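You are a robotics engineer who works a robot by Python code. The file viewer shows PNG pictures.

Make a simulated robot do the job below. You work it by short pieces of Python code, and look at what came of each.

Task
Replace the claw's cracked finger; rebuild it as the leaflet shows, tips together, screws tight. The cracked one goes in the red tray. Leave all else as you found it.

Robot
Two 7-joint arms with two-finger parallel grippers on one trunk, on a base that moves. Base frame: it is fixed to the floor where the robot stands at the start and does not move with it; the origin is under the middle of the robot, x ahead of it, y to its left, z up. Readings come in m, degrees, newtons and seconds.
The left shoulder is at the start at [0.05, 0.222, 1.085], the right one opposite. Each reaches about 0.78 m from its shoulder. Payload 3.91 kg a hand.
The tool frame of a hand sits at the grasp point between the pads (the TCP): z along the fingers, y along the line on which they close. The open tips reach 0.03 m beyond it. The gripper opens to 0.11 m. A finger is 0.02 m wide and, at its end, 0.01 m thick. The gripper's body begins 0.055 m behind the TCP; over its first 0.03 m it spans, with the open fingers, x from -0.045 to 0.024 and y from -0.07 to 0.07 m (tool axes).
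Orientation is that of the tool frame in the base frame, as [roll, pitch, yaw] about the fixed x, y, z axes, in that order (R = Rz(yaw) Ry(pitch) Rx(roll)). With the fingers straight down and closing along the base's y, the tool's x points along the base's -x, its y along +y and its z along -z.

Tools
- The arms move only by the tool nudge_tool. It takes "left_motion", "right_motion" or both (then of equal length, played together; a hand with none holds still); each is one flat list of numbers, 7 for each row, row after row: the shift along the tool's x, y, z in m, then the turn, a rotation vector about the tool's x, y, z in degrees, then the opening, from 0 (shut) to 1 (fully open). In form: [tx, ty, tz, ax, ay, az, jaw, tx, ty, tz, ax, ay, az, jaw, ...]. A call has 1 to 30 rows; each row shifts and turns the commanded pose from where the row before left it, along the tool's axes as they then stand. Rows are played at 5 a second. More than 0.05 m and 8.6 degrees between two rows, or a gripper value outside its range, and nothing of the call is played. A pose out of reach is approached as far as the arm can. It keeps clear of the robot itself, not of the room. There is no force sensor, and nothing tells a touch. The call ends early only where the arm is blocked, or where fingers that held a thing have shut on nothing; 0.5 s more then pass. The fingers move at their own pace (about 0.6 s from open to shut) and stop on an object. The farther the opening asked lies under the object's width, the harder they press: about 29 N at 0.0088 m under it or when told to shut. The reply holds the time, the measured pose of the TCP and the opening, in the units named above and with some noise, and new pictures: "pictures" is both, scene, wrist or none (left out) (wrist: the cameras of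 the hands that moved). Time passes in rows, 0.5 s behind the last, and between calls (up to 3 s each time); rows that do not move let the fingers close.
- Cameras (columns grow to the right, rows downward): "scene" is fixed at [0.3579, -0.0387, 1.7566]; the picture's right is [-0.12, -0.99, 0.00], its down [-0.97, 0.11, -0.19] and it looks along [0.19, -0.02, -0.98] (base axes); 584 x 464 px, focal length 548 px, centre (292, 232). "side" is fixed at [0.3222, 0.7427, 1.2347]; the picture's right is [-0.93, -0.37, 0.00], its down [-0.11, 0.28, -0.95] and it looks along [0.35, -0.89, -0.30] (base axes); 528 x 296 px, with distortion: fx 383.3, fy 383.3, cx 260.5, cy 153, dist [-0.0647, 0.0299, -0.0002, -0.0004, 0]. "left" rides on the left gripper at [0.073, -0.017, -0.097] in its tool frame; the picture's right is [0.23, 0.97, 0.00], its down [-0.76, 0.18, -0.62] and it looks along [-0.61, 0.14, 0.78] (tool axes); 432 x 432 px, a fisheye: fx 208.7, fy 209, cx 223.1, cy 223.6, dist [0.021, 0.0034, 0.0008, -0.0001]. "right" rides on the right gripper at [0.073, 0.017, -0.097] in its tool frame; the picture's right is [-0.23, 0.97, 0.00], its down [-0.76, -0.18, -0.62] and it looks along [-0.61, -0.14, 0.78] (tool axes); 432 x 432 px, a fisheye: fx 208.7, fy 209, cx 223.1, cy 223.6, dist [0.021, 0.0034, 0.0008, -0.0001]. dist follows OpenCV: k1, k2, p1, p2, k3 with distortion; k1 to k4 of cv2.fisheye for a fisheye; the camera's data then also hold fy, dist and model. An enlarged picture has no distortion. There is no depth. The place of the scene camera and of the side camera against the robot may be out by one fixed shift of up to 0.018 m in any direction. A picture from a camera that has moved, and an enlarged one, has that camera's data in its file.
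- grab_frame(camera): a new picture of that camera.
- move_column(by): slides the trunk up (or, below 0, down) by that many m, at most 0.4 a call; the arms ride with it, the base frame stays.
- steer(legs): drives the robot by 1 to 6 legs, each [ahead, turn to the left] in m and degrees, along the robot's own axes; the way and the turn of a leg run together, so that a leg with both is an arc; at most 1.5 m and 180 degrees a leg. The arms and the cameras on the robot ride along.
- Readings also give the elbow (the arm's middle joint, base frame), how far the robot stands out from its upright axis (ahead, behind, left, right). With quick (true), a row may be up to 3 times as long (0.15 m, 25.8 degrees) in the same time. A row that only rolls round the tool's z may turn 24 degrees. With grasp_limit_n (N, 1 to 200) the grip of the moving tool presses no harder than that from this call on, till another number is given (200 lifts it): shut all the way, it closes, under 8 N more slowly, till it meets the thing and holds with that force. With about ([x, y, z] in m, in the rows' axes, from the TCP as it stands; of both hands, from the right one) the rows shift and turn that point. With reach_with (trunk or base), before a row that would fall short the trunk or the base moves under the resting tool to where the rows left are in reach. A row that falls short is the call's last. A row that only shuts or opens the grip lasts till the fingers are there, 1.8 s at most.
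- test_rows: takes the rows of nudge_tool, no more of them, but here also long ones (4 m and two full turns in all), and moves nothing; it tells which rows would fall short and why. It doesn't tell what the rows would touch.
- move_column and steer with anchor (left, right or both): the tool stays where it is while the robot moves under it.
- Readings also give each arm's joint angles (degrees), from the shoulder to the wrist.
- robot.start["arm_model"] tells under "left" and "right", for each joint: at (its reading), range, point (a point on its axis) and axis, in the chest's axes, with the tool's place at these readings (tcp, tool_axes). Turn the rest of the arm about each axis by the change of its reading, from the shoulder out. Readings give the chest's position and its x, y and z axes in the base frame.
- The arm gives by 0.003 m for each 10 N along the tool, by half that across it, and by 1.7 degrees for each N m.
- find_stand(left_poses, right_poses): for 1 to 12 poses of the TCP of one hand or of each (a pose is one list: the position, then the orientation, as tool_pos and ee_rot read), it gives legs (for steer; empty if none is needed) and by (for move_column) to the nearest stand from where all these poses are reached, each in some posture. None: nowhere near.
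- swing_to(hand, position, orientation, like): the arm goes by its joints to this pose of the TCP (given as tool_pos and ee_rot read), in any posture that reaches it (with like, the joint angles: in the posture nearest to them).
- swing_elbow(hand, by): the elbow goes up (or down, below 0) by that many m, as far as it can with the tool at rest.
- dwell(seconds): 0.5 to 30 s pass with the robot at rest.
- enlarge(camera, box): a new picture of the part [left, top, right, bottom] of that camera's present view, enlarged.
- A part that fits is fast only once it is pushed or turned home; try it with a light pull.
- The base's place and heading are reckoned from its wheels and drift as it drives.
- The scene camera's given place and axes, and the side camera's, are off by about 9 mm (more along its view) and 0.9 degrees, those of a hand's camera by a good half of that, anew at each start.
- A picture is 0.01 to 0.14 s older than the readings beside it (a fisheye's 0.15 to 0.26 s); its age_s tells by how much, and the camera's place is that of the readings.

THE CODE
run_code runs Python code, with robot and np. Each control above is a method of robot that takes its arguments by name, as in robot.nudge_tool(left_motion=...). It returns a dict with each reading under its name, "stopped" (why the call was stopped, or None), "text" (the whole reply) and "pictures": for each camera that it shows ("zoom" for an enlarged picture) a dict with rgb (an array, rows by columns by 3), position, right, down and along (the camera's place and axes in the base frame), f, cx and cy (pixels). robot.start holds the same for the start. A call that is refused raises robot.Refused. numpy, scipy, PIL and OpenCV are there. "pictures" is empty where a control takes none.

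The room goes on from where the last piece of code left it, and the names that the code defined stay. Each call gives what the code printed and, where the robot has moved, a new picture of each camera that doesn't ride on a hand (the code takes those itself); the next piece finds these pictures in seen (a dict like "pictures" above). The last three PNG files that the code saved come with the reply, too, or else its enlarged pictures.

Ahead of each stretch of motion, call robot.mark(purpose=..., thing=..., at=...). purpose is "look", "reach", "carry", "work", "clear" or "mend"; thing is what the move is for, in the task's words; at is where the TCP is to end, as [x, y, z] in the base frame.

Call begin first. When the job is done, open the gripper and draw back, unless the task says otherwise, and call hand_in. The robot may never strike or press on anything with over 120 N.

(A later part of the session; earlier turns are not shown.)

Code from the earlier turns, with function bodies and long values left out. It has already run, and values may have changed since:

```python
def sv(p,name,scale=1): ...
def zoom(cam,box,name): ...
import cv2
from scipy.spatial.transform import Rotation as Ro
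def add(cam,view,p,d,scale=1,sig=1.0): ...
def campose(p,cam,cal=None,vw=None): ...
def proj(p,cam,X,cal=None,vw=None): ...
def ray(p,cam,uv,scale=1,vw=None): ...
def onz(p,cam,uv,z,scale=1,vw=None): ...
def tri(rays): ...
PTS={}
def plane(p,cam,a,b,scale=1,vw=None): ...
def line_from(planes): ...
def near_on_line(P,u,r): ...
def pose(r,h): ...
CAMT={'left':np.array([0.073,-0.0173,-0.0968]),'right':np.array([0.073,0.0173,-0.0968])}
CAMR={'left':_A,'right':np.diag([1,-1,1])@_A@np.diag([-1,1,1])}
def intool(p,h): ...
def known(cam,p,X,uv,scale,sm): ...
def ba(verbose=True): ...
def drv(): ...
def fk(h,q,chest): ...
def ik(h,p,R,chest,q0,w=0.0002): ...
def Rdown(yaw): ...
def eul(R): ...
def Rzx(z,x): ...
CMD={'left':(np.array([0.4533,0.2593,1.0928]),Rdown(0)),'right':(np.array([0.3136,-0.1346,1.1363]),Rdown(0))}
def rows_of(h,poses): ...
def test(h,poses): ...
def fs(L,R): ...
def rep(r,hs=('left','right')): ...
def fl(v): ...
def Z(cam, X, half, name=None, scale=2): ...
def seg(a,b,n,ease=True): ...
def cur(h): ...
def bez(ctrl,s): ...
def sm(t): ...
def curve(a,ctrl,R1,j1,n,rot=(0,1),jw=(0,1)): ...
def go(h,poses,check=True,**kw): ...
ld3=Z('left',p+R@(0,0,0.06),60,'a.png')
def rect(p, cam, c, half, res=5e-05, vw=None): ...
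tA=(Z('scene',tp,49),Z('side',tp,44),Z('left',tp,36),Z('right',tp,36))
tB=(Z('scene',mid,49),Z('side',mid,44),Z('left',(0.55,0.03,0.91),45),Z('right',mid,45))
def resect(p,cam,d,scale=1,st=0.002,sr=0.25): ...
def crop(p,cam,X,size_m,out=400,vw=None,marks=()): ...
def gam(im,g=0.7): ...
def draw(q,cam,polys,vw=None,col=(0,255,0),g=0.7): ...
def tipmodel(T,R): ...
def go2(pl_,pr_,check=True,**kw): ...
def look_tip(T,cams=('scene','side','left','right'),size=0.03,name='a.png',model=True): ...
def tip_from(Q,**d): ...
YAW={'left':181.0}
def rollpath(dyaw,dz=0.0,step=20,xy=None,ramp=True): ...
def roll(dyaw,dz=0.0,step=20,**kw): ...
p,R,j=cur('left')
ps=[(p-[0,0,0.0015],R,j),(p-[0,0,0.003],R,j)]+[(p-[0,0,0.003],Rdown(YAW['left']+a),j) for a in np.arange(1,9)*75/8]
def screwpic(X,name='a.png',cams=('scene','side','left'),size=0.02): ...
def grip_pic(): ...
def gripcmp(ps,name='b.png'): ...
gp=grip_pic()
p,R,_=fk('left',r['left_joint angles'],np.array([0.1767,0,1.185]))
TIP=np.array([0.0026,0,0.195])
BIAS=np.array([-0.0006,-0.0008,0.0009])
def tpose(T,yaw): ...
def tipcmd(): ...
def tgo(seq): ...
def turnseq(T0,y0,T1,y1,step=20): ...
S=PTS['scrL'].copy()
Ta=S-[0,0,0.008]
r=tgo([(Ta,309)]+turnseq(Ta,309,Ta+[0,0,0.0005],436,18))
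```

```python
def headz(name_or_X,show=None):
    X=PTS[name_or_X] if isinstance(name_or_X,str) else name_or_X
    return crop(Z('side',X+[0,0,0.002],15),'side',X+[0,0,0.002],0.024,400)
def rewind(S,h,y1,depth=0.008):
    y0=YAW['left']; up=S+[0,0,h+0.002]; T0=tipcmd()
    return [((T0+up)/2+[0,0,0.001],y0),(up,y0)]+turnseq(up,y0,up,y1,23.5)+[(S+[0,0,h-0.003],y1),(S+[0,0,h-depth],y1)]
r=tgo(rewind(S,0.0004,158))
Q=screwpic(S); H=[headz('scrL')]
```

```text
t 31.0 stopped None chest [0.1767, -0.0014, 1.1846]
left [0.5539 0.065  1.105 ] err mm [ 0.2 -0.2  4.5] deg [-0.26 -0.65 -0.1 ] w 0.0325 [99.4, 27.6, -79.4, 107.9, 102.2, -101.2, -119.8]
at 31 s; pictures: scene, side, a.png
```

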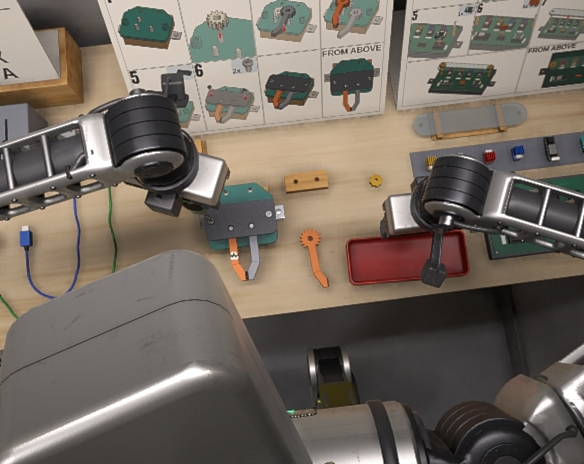

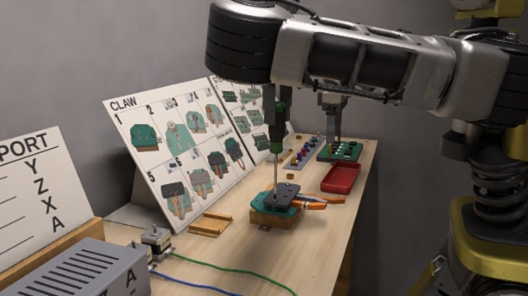

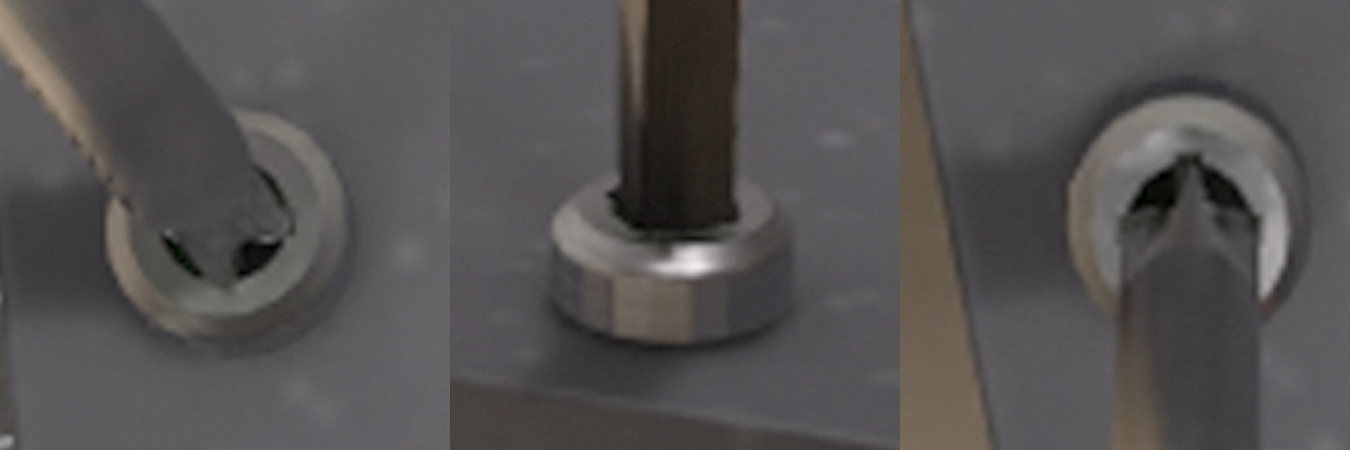

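```python
def stroke(S,h,y1,dh,depth=0.008):
    y0=YAW['left']; sg_=np.sign(y1-y0); T0=S+[0,0,h-depth]
    return [(T0,y0+sg_*6)]+turnseq(T0,y0+sg_*6,T0+[0,0,dh],y1,21)
r=tgo(stroke(S,0.0004,436,0.0007))
Q=screwpic(S); H.append(headz('scrL')); sv(np.hstack([gam(q['rgb']) for q in H]),'b.png')
```

```text
t 34.4 stopped None chest [0.1769, -0.0014, 1.1844]
left [0.5573 0.0652 1.1063] err mm [ 0.6 -1.6  5.1] deg [-0.12 -0.49 -0.1 ] w 0.0325 [121.4, 26.9, -104.6, 107.3, 116.4, -82.4, 150.9]
at 34 s; pictures: scene, side, a.png, b.png
```

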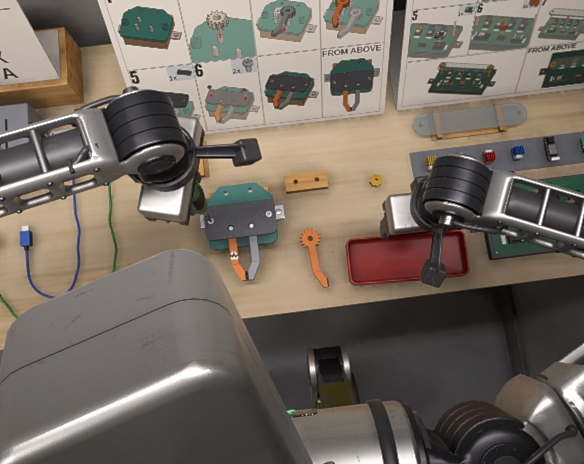

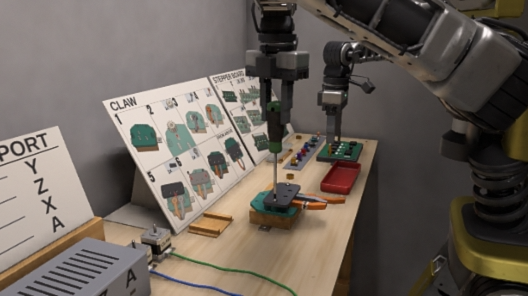

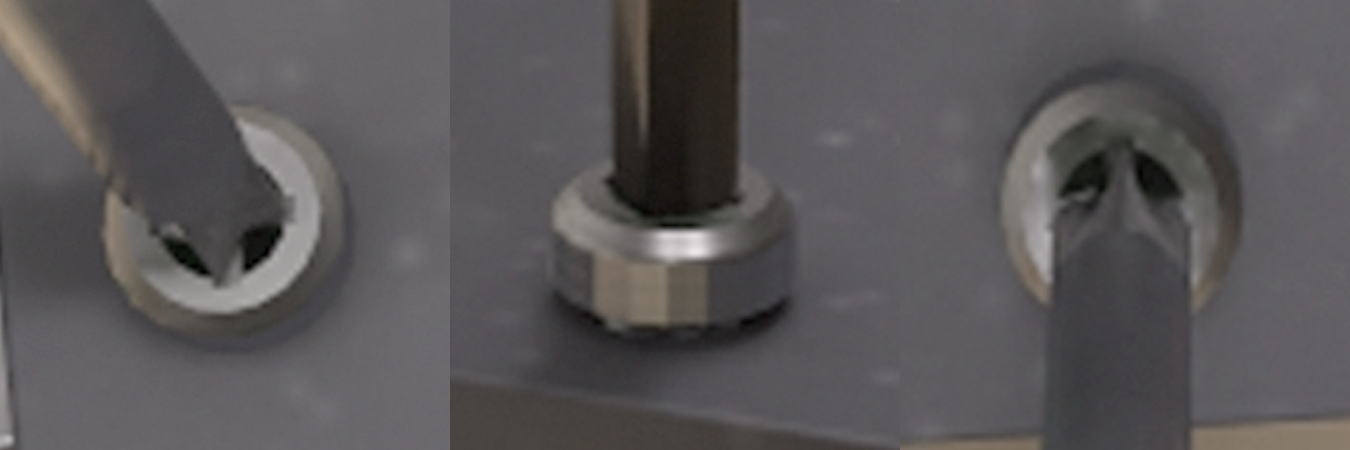

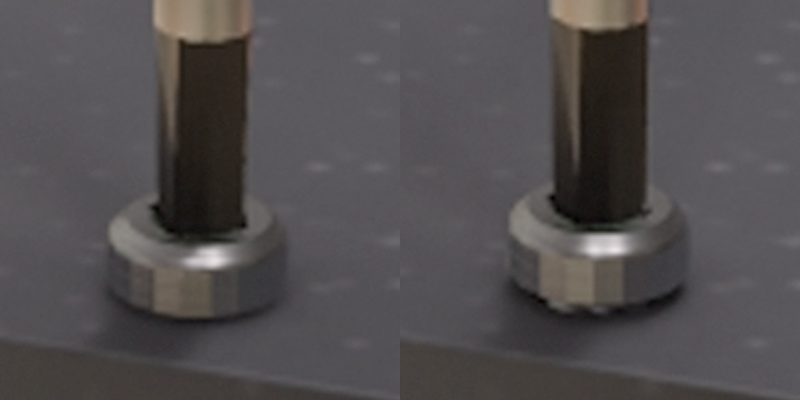

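```python
def rise(q,q0):
    a=cv2.GaussianBlur(q['rgb'].astype(np.float32),(0,0),2); b=cv2.GaussianBlur(q0['rgb'].astype(np.float32),(0,0),2)
    t=b[215:285,100:300]; m=cv2.matchTemplate(a[:,70:330],t,cv2.TM_CCOEFF_NORMED); _,v,_,loc=cv2.minMaxLoc(m)
    return (215-loc[1])*0.06/0.912, (loc[0]-30)*0.06, round(v,2)
print(rise(H[1],H[0]))
hL=0.0012
for k in range(2):
    r=tgo(rewind(S,hL,158,0.0075)); r=tgo(stroke(S,hL,436,0.00075,0.0075))
    H.append(headz('scrL')); m=rise(H[-1],H[0]); print('rise',m)
    new=0.00045+m[0]/1000
    ok=new-hL>0.0005; hL=new
    if not ok: break
sv(np.hstack([gam(q['rgb']) for q in H]),'b.png')
```

```text
(0.7894736842105262, -0.12, 0.97)
t 38.1 stopped None chest [0.1775, -0.0008, 1.183]
left [0.5528 0.0647 1.1072] err mm [-0.9 -0.5  5.4] deg [-0.04 -0.63  0.  ] w 0.0325 [101.6, 27.6, -81.3, 107.9, 103.6, -99.8, -119.9]
t 41.5 stopped None chest [0.1778, -0.0007, 1.183]
left [0.5578 0.0665 1.1068] err mm [ 1.1 -0.3  4.2] deg [-0.22 -0.05 -0.3 ] w 0.0325 [125.2, 25.8, -109.1, 106.6, 119.8, -79.5, 148.4]
rise (1.5789473684210524, -0.18, 0.96)
t 45.1 stopped None chest [0.1769, -0.002, 1.1849]
left [0.5528 0.0653 1.1078] err mm [-0.9  0.1  5.1] deg [-0.11 -0.82  0.  ] w 0.0325 [100.1, 27.6, -79.6, 108.2, 102.6, -101.1, -119.4]
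t 48.7 stopped None chest [0.1774, -0.0004, 1.1839]
left [0.5562 0.0664 1.1069] err mm [-0.5 -0.4  3.5] deg [ 0.07 -0.12  0.4 ] w 0.0325 [123.1, 26.2, -106.4, 106.7, 118.1, -81.5, 150.4]
rise (2.3026315789473686, -0.06, 0.96)
at 49 s; pictures: scene, side, b.png
```

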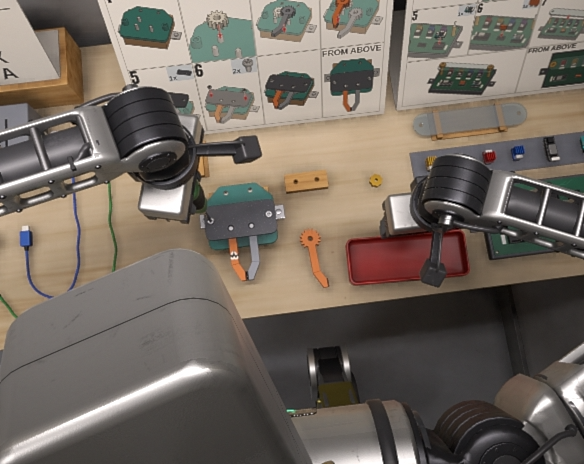

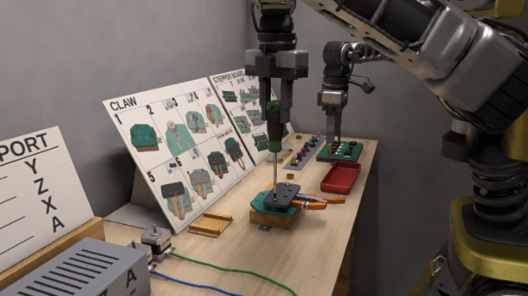

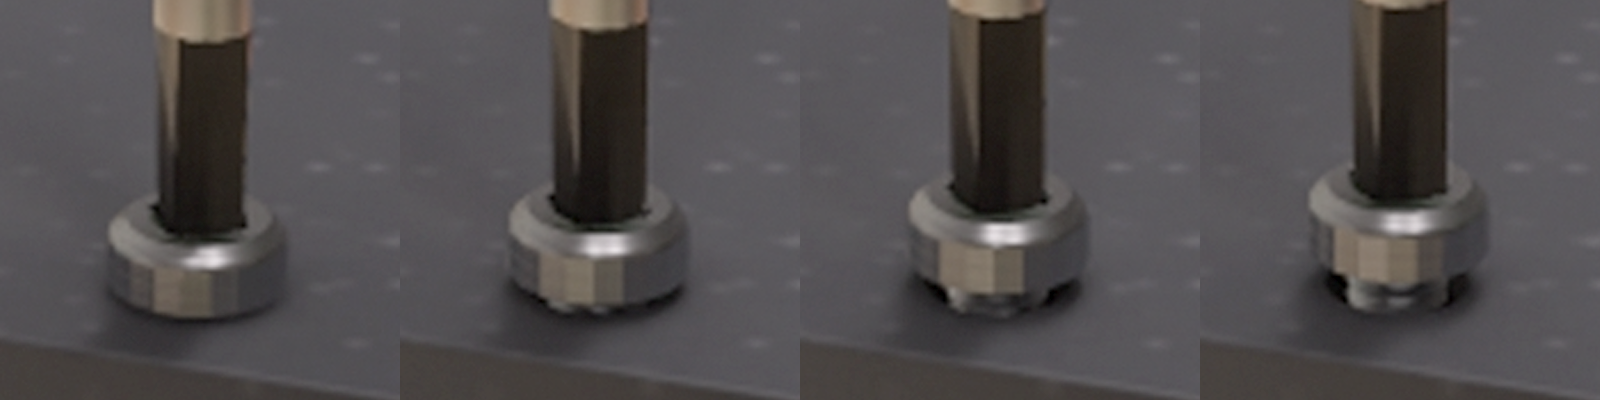

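```python
def cycle(S,h,ya,yb,dh,depth,ref,Hs):
    sq=rewind(S,h,ya,depth); tgo(sq[:-2])
    Hs.append(headz(S)); m0=rise(Hs[-1],ref); print('lifted',m0)
    if abs(m0[0]/1000+0.00045-h)>0.0012 or abs(m0[1])>0.8 or m0[2]<0.8: return None
    tgo(sq[-2:]+stroke(S,h,yb,dh,depth))
    Hs.append(headz(S)); m=rise(Hs[-1],ref); print('rise',m)
    return 0.00045+m[0]/1000
Hs=[]
new=cycle(S,hL,158,436,0.00075,0.007,H[0],Hs); print(new)
if new: hL=new
sv(np.hstack([gam(q['rgb']) for q in Hs]),'b.png')
```

```text
t 52.1 stopped None chest [0.1778, -0.0006, 1.1843]
left [0.5536 0.0651 1.1148] err mm [-0.1 -0.1  1.9] deg [-0.02 -0.32 -0.2 ] w 0.0325 [102.7, 27.5, -81.3, 107.2, 105.0, -100.3, -120.4]
lifted (2.3026315789473686, 0.0, 0.84)
t 56.0 stopped None chest [0.1782, -0.0007, 1.185]
left [0.5574 0.0683 1.1078] err mm [0.7 1.5 3.1] deg [-0.48 -0.29  0.1 ] w 0.0325 [127.1, 25.6, -111.1, 107.2, 121.0, -77.8, 148.1]
rise (3.0921052631578942, -0.18, 0.93)
0.003542105263157894
at 56 s; pictures: scene, side, b.png
```

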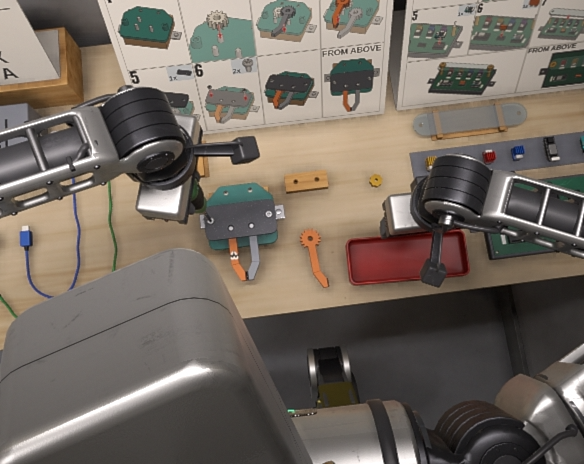

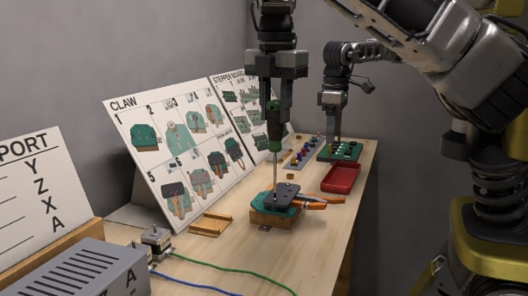

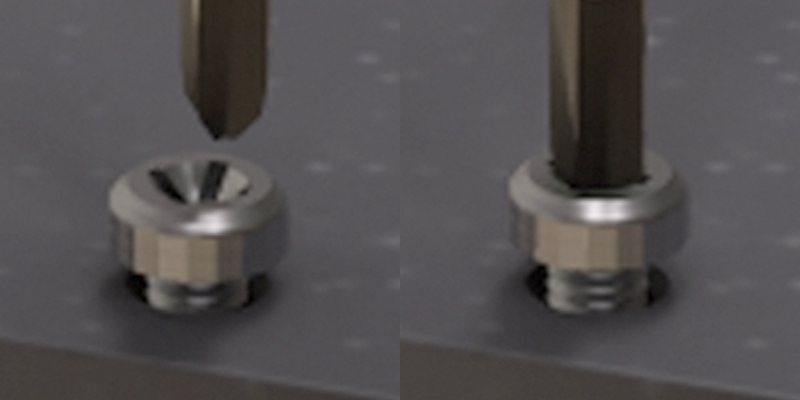

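```python
sq=rewind(S,hL,158,0.007); r=tgo(sq[:-2])
Q=look_tip(tipcmd(),('scene','side','left')); print(rise(headz(S),H[0]))
gripcmp([tA[2],gp,grip_pic()])
```

```text
t 59.4 stopped None chest [0.1784, -0.0005, 1.1847]
left [0.5528 0.0649 1.1164] err mm [-0.9 -0.3  2.7] deg [ 0.06 -0.13 -0.1 ] w 0.0325 [101.4, 27.0, -79.6, 106.7, 104.3, -101.8, -120.3]
(2.9605263157894735, 0.0, 0.66)
at 59 s; pictures: scene, side, a.png, b.png
```

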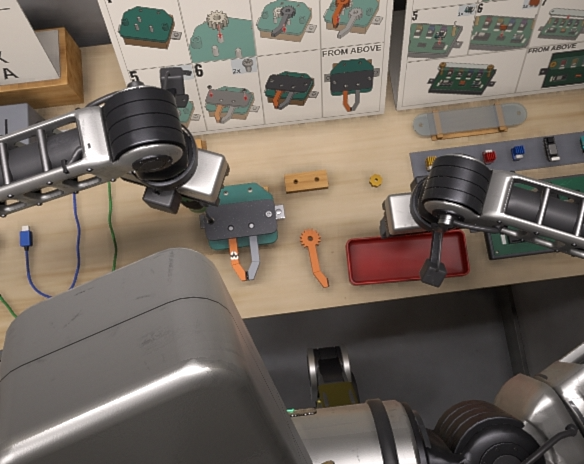

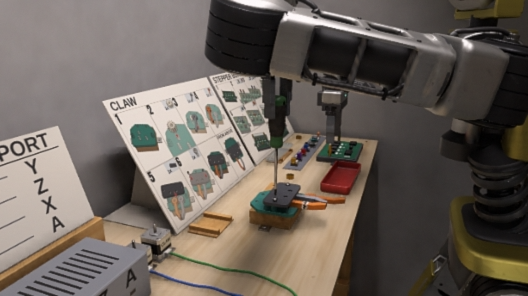

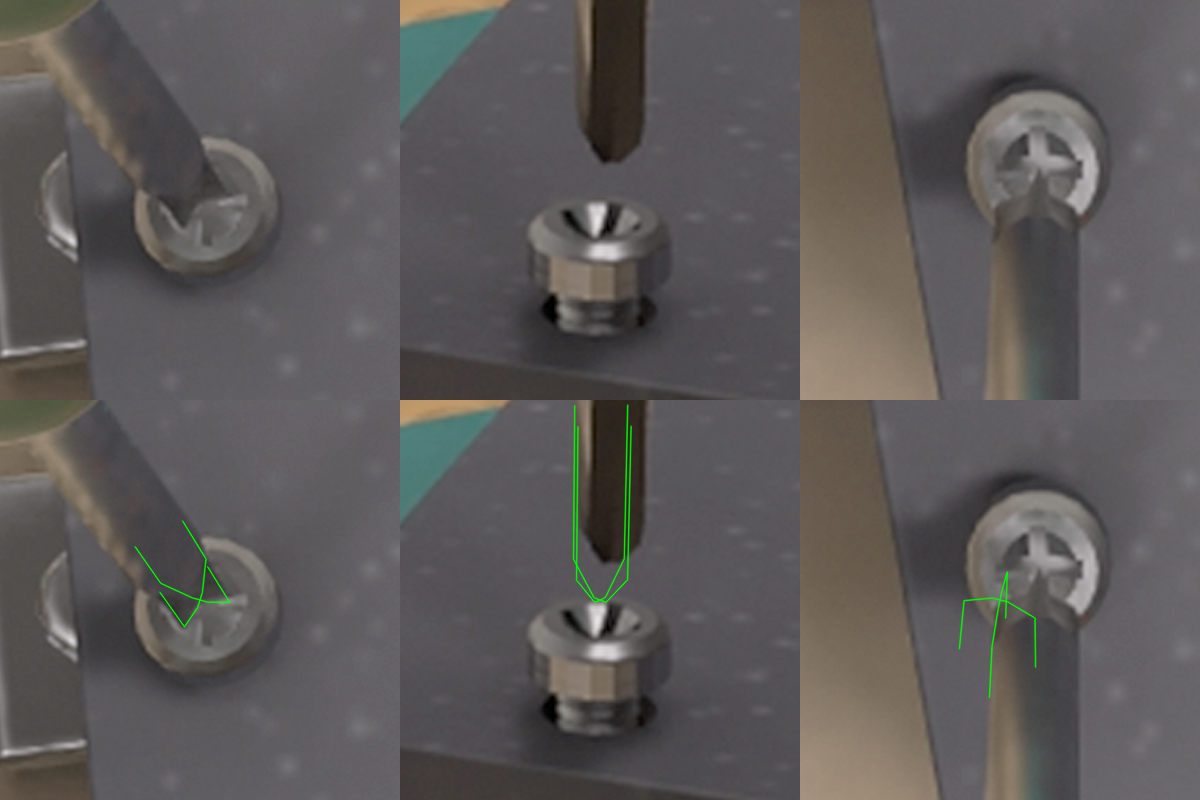

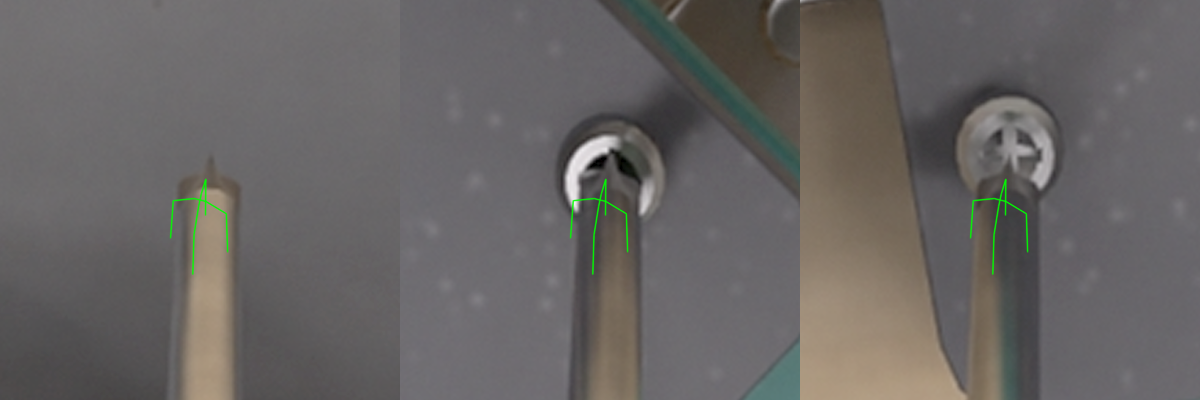

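```python
Q=look_tip(tipcmd(),('scene','side','left'))
p=robot.grab_frame(camera='left')['pictures']['left']
def tool_from(p,h):
    Rc=np.array([p['right'],p['down'],p['along']]).T; R=Rc@CAMR[h].T; u_,_,v_=np.linalg.svd(R); R=u_@v_
    return np.array(p['position'])-R@CAMT[h],R
pp,RR_=tool_from(p,'left'); print((pp-CMD['left'][0])*1000,np.degrees(Ro.from_matrix(RR_@CMD['left'][1].T).as_rotvec()))
```

```text
[ 1.5589 -2.0763  3.3222] [ 0.0403 -0.1519 -0.1945]
at 59 s; pictures: a.png
```

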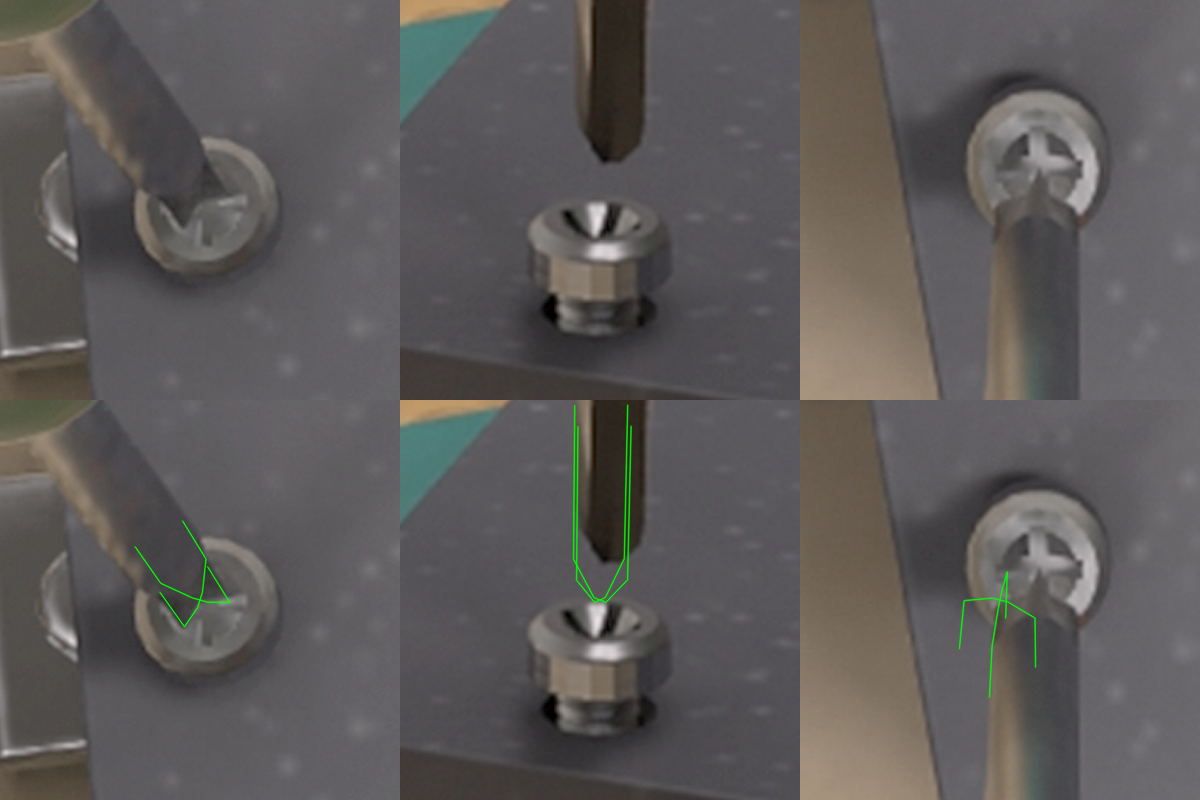

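```python
def fixtip(T,k=1.0):
    e=(T-tipcmd())*k; print('corr mm',np.round(e*1000,1)); CMD['left']=(CMD['left'][0]+e,CMD['left'][1])
fixtip(tip_from(Q,scene=(-4,-2),side=(11,-38)),0.8)
def seat_turn(S,h,yb,dh,depth):
    y=YAW['left']; return tgo([(S+[0,0,h],y),(S+[0,0,h-0.004],y),(S+[0,0,h-depth],y)]+stroke(S,h,yb,dh,depth))
r=seat_turn(S,hL,436,0.00075,0.007)
H.append(headz(S)); print(rise(H[-1],H[0])); Q=screwpic(S+[0,0,0.003],size=0.024)
```

```text
tip [0.556  0.0649 0.921 ] [0.1 0.1]
corr mm [-0.5 -0.1  2.6]
t 63.5 stopped None chest [0.1781, -0.0009, 1.1839]
left [0.5581 0.0658 1.1087] err mm [ 1.4 -1.   3.3] deg [ 0.1  -0.44 -0.4 ] w 0.0325 [125.3, 25.6, -108.7, 106.8, 119.5, -79.9, 148.7]
(3.6842105263157894, -0.6, 0.94)
at 63 s; pictures: scene, side, a.png
```

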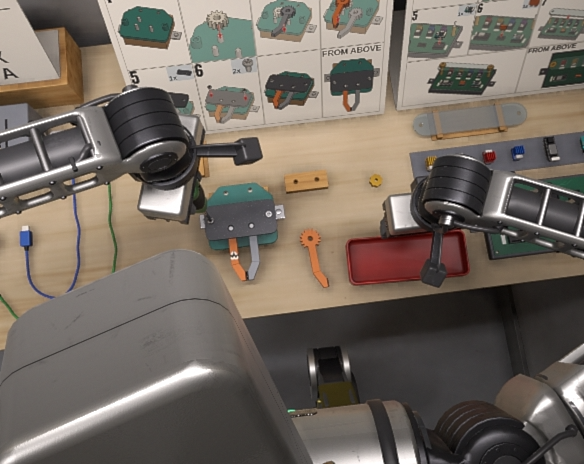

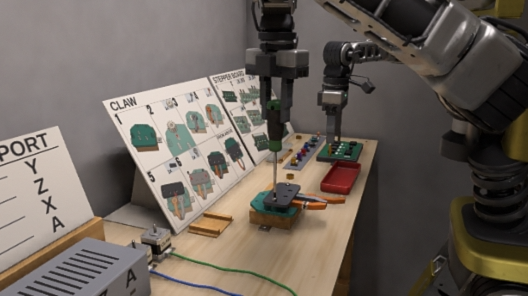

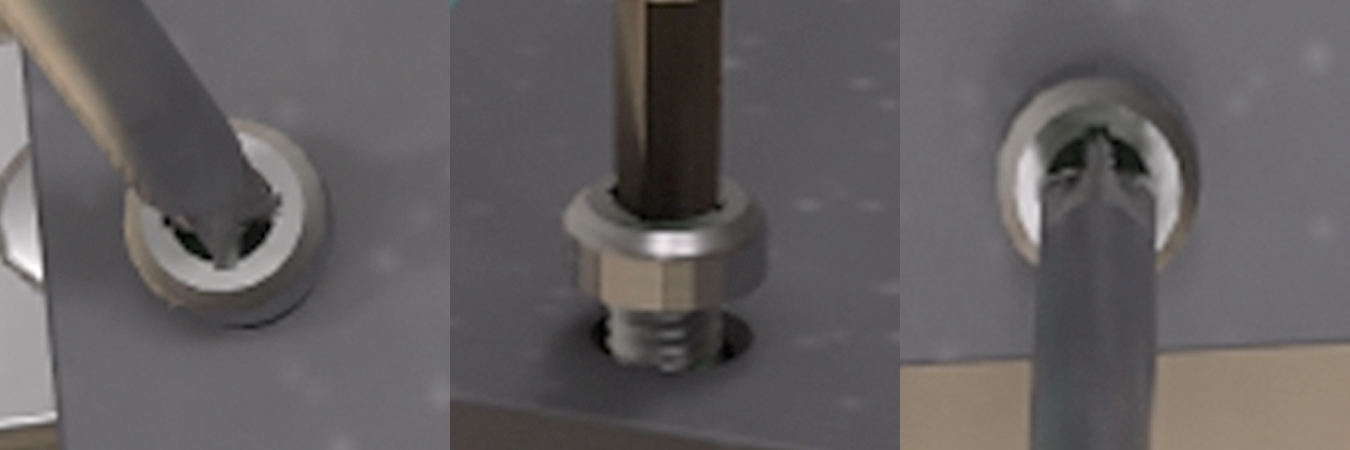

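```python
hL=0.0041
r=tgo([(S+[0,0,hL-0.004],436),(S+[0,0,hL-0.001],436),(S+[0,0,hL+0.001],436)])
print(rise(headz(S),H[0])); Q=screwpic(S+[0,0,0.004],size=0.028)
```

```text
t 64.3 stopped None chest [0.1786, -0.0007, 1.1838]
left [0.5578 0.0666 1.1136] err mm [ 1.1 -0.2  0.4] deg [ 0.07 -0.12 -0.5 ] w 0.0325 [125.6, 25.7, -108.2, 106.3, 120.2, -80.8, 148.3]
(3.4868421052631575, -0.12, 0.86)
at 64 s; pictures: scene, side, a.png
```

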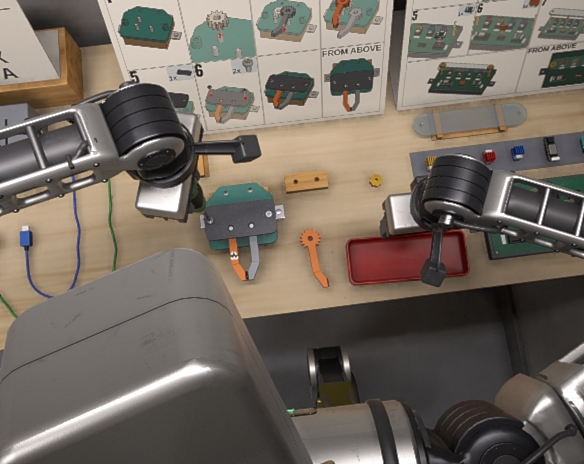

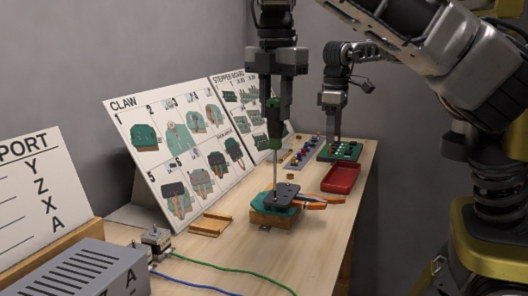

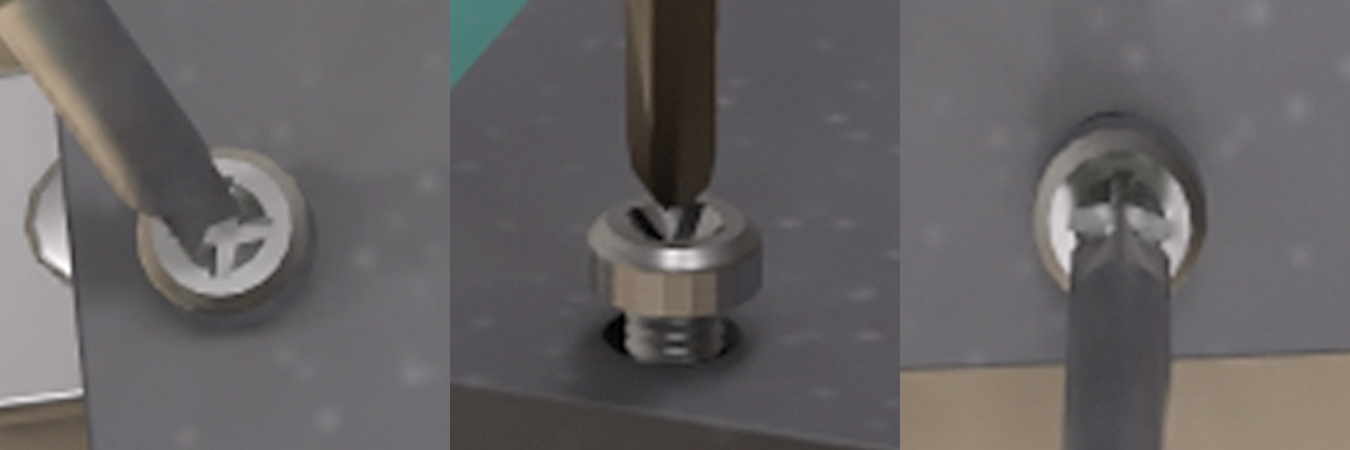

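```python
SL=PTS['scrL'].copy(); SR=PTS['scrR'].copy()
def hop(T1,y1,lift=0.012,step=22):
    T0,y0=tipcmd(),YAW['left']; n=max(8,int(np.ceil(abs(y1-y0)/step))+3)
    w=np.ones(n); w[0]=0; w[1]=w[-1]=0.4; s=np.cumsum(w)/w.sum(); z=max(T0[2],T1[2])+lift
    return [(bez([T0,[T0[0],T0[1],z],[T1[0],T1[1],z],T1],sm((i+1)/n)),y0+(y1-y0)*s[i]) for i in range(n)]
HR=[headz(SR)]
sq=hop(SR+[0,0,0.003],173)
robot.mark(purpose='reach',thing='right screw, with the screwdriver',at=fl(tpose(*sq[-1])[0]))
r=tgo(sq)
Q=look_tip(tipcmd(),('scene','side','left')); HR.append(headz(SR))
```

```text
refused: row 3 steps farther than a row can; nothing moved
t 67.6 stopped None chest [0.1786, -0.0006, 1.1844]
left [ 0.5554 -0.0269  1.1121] err mm [0.3 0.3 1. ] deg [-0.11 -0.09 -0.2 ] w 0.0325 [101.5, 10.0, -81.0, 94.5, 102.2, -99.8, -100.8]
at 68 s; pictures: scene, side, a.png
```

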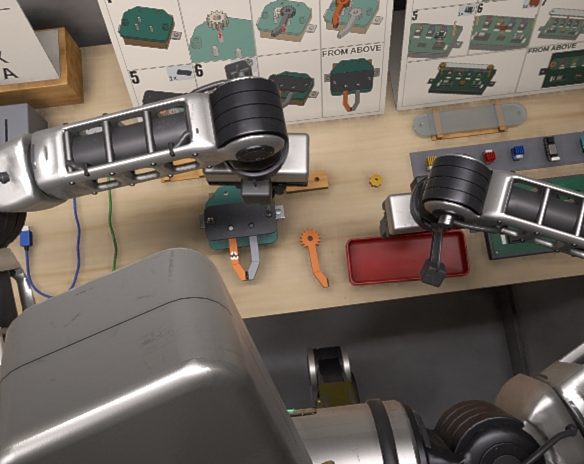

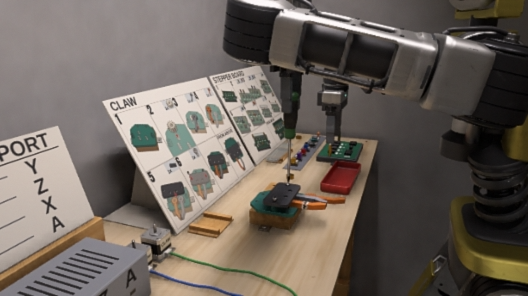

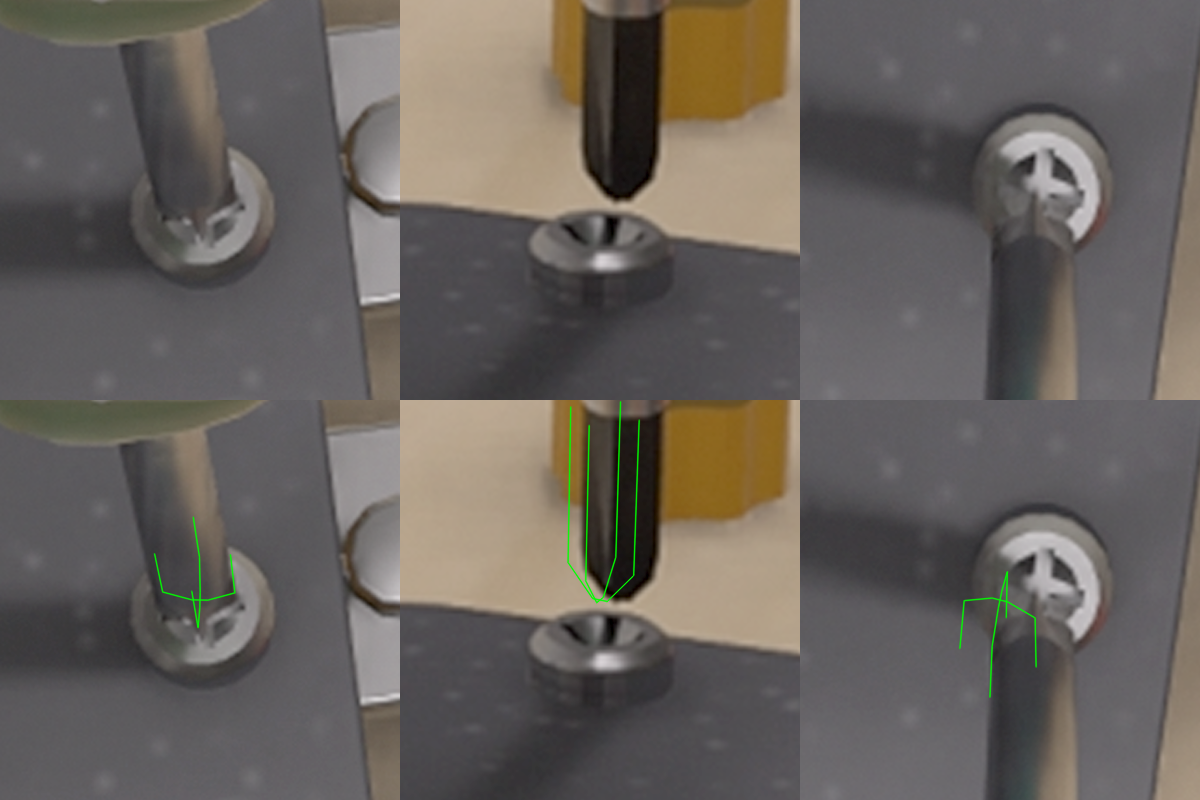

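```python
fixtip(tip_from(Q,scene=(-1,15),side=(18,0)),0.9)
robot.mark(purpose='work',thing='right screw',at=fl(tpose(SR-[0,0,0.003],436)[0]))
y=YAW['left']; Tp=SR-[0,0,0.0085]
sq=[(SR+[0,0,0.001],y),(SR-[0,0,0.004],y),(Tp,y),(Tp,y+5),(Tp,y+12),(Tp,y+20)]+turnseq(Tp,y+20,Tp+[0,0,0.0012],430,21)
r=tgo(sq)
HR.append(headz(SR)); Q=screwpic(SR); sv(np.hstack([gam(q['rgb']) for q in HR]),'b.png'); print(rise(HR[-1],HR[1]))
```

```text
tip [ 0.557  -0.0265  0.9156] [0.11 0.11]
corr mm [-1.2  0.2  0.3]
t 71.9 stopped None chest [0.1779, -0.0006, 1.1844]
left [ 0.5607 -0.0251  1.1052] err mm [ 2.1 -0.   4.4] deg [-0.32  0.01 -0.5 ] w 0.0325 [120.3, 9.6, -103.7, 93.9, 119.8, -80.7, 147.8]
(0.5921052631578948, 0.12, 0.79)
at 72 s; pictures: scene, side, a.png, b.png
```

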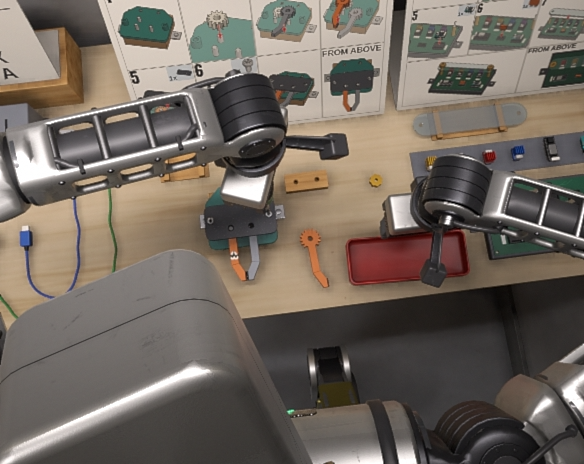

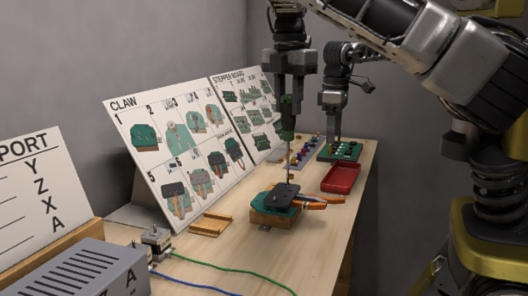

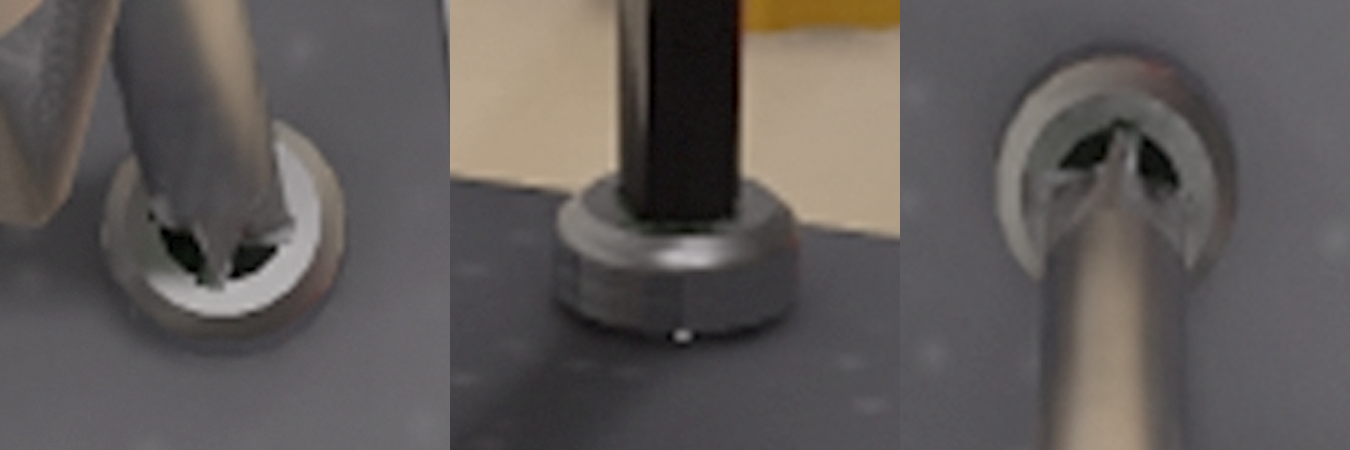

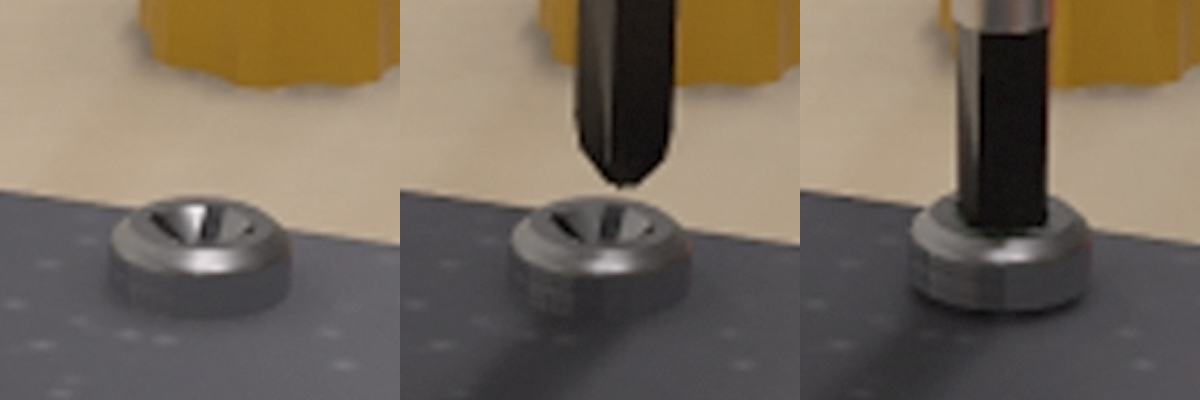

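```python
hR=0.00065; REFR=HR[-1]
r=tgo(rewind(SR,hR,152,0.007)[:-2])
Q=look_tip(tipcmd(),('scene','side','left'))
def autotip(q):
    g=q['rgb'].astype(float).mean(2)
    prof=g[125:145].mean(0); m=prof<(prof.min()+np.median(prof))/2; xs=np.where(m)[0]; cx=(xs[0]+xs[-1]+1)/2
    col=g[:,int(cx)-3:int(cx)+4].mean(1); y=130
    while y<260 and col[y]<(col[130]+np.median(prof))/2: y+=1
    return cx-200,y-200,xs[-1]-xs[0]
print(autotip(Q['side']))
```

```text
t 75.2 stopped None chest [0.1784, -0.0006, 1.1844]
left [ 0.5558 -0.0276  1.1115] err mm [ 0.4 -1.3  0.7] deg [-0.15 -0.49 -0.4 ] w 0.0325 [100.9, 10.2, -80.3, 94.8, 101.4, -100.3, -121.8]
(np.float64(8.0), -5, np.int64(63))
at 75 s; pictures: scene, side, a.png
```

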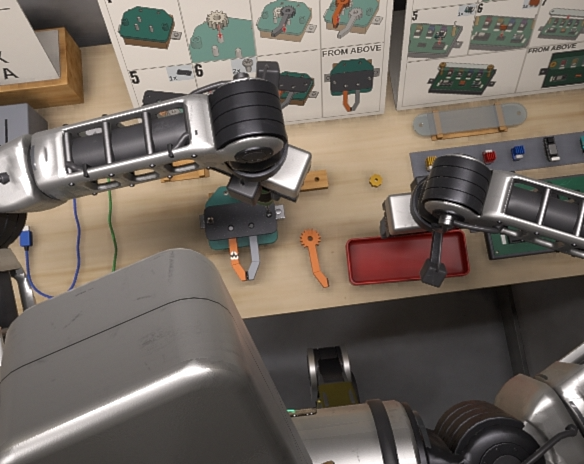

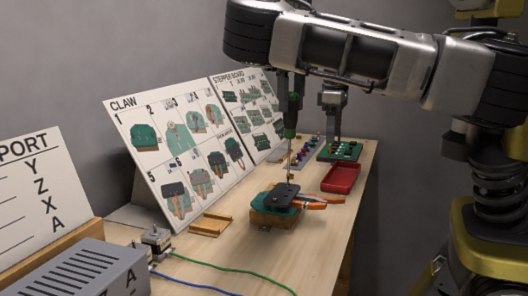

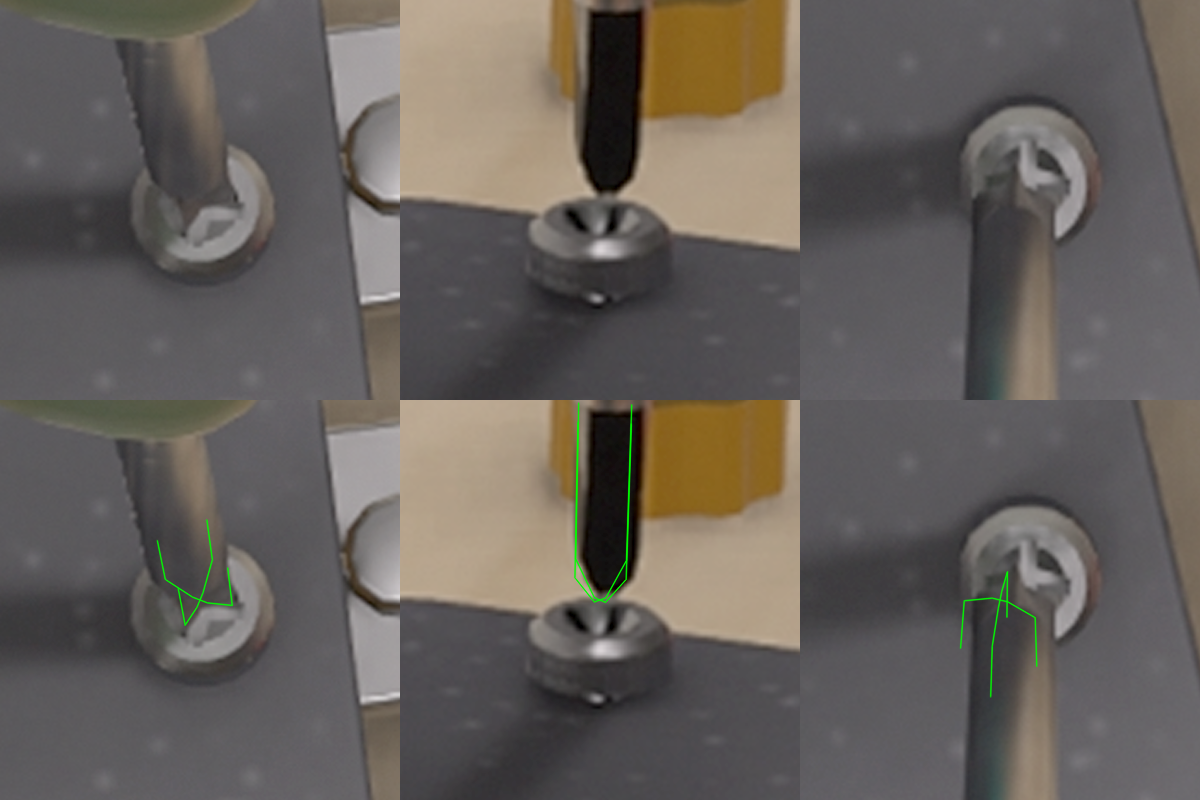

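```python
def autofix(k=0.7):
    T=tipcmd(); q=crop(Z('side',T,30),'side',T,0.03,400); a=autotip(q); print('auto',a)
    assert 55<a[2]<90 and abs(a[0])<28 and -55<a[1]<25
    fixtip(T+np.array(q['right'])*(a[0]-2)*0.000075+np.array([0,0,-a[1]*0.000075/0.92]),k)
for k in range(4):
    if k: r=tgo(rewind(SR,hR,152,0.007)[:-2])
    autofix()
    r=seat_turn(SR,hR,430,0.00075,0.0075)
    HR.append(headz(SR)); m=rise(HR[-1],REFR); print('rise',m)
    new=0.00065+m[0]/1000; ok=0.0005<new-hR<0.001; hR=new
    if not ok: break
sv(np.hstack([gam(q['rgb']) for q in HR[-4:]]),'b.png'); print(hR)
```

```text
auto (np.float64(8.5), -5, np.int64(62))
corr mm [-0.3 -0.1  0.3]
t 79.3 stopped None chest [0.1767, -0.0009, 1.1844]
left [ 0.5588 -0.0257  1.1064] err mm [ 0.2 -0.6  4.4] deg [-0.51 -0.24 -0.7 ] w 0.0325 [121.8, 9.5, -105.1, 94.4, 121.0, -79.2, 147.1]
rise (0.7894736842105262, -0.06, 0.97)
t 82.6 stopped None chest [0.1774, -0.0011, 1.1847]
left [ 0.559  -0.0269  1.1107] err mm [ 3.6 -0.6 -0.9] deg [-0.05 -0.09 -0.2 ] w 0.0325 [100.2, 9.8, -79.3, 93.7, 101.0, -101.5, -122.3]
auto (np.float64(-10.5), -10, np.int64(62))
corr mm [0.6 0.2 0.6]
t 86.5 stopped None chest [0.1769, -0.0011, 1.1849]
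left [ 0.5608 -0.0252  1.1074] err mm [ 2.2 -0.1  4.6] deg [-0.35 -0.08 -0.6 ] w 0.0325 [119.5, 9.9, -102.3, 94.1, 118.8, -81.7, 148.3]
rise (1.5789473684210524, -0.12, 0.92)
t 90.0 stopped None chest [0.1775, -0.0012, 1.185]
left [ 0.5579 -0.027   1.1131] err mm [ 2.5 -0.7  0.7] deg [ 0.  -0.  -0.4] w 0.0325 [101.7, 9.9, -81.0, 93.6, 102.3, -100.0, -122.7]
auto (np.float64(-7.5), -9, np.int64(62))
corr mm [0.5 0.2 0.5]
t 93.9 stopped None chest [0.177, -0.0012, 1.1849]
left [ 0.5593 -0.027   1.1074] err mm [ 0.7 -1.9  3.8] deg [-0.06  0.13 -0.6 ] w 0.0325 [124.7, 8.2, -108.2, 93.6, 124.4, -77.4, 145.2]
rise (2.3026315789473686, -0.18, 0.87)
t 97.3 stopped None chest [0.1776, -0.0012, 1.185]
left [ 0.5562 -0.0268  1.1126] err mm [ 0.8 -0.5 -0.5] deg [-0.05 -0.09 -0.4 ] w 0.0325 [100.7, 10.0, -79.7, 94.1, 101.6, -101.0, -122.3]
auto (np.float64(10.0), -1, np.int64(61))
corr mm [-0.4 -0.2  0.1]
t 101.4 stopped None chest [0.177, -0.0014, 1.1851]
left [ 0.5599 -0.0262  1.1074] err mm [ 1.3 -1.1  3.1] deg [-0.26 -0.12 -0.6 ] w 0.0325 [122.6, 9.1, -105.7, 94.0, 122.0, -79.2, 146.7]
rise (3.0921052631578942, -0.12, 0.82)
0.0037421052631578943
at 101 s; pictures: scene, side, b.png
```

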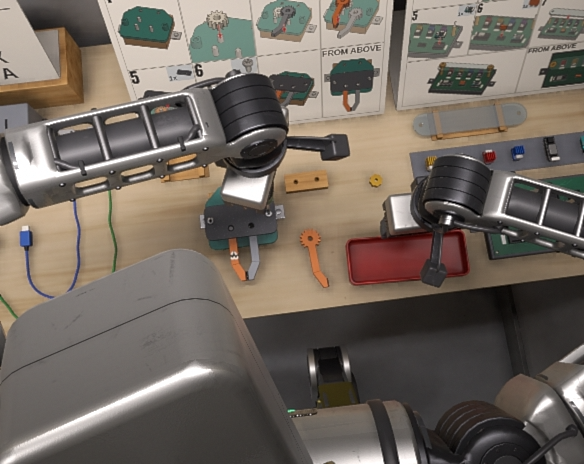

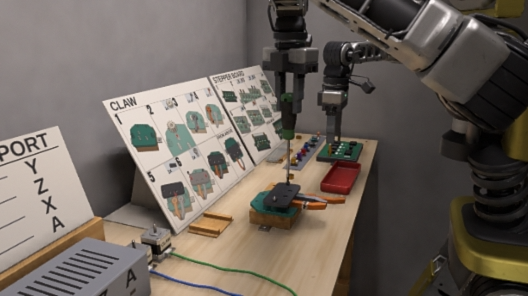

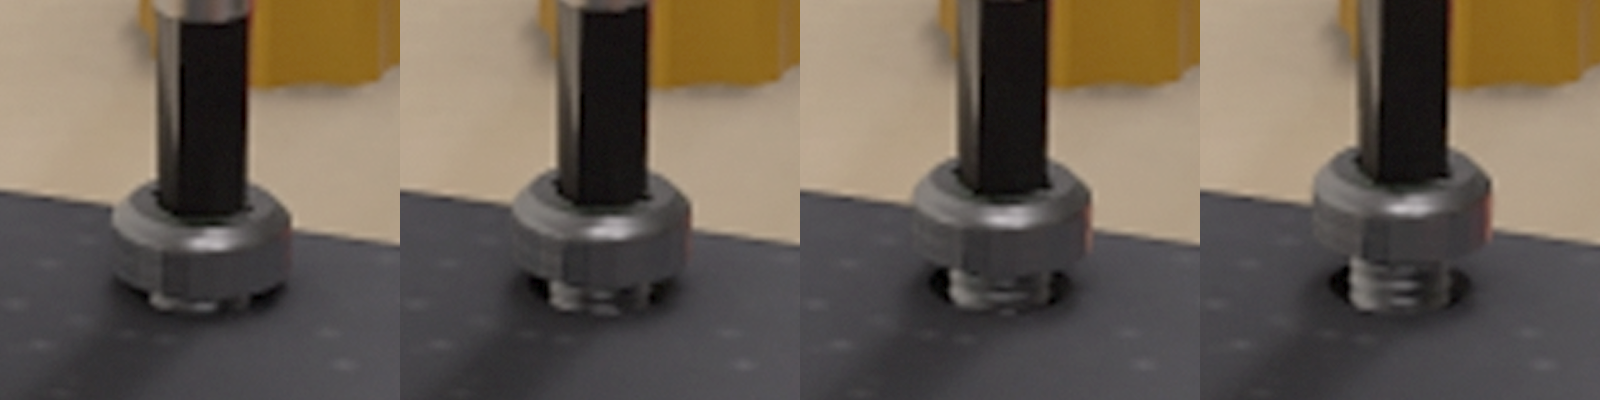

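```python
r=tgo(rewind(SR,hR,152,0.007)[:-2]); autofix(0.5)
r=seat_turn(SR,hR,405,0.0008,0.007)
HR.append(headz(SR)); print('rise',rise(HR[-1],REFR))
sv(np.hstack([gam(q['rgb']) for q in HR[-2:]]+[gam(headz(SL)['rgb'])]),'b.png')
c1=Z('side',(0.55,0.02,0.91),44,'a.png')
```

```text
t 104.7 stopped None chest [0.1797, -0.0016, 1.1842]
left [ 0.5567 -0.0273  1.1134] err mm [ 1.3 -1.  -0.5] deg [-0.23 -0.22 -0.6 ] w 0.0325 [100.0, 9.7, -78.8, 94.1, 100.8, -101.7, -122.1]
auto (np.float64(13.0), -10, np.int64(57))
corr mm [-0.4 -0.2  0.4]
t 108.5 stopped None chest [0.1792, -0.0018, 1.1837]
left [ 0.5616 -0.0281  1.1092] err mm [ 2.  -2.4  3.5] deg [-0.07  0.07 -1.  ] w 0.0325 [118.1, 9.6, -100.6, 93.1, 117.5, -83.7, 123.5]
rise (3.4210526315789473, -0.54, 0.82)
at 108 s; pictures: scene, side, b.png, a.png
```

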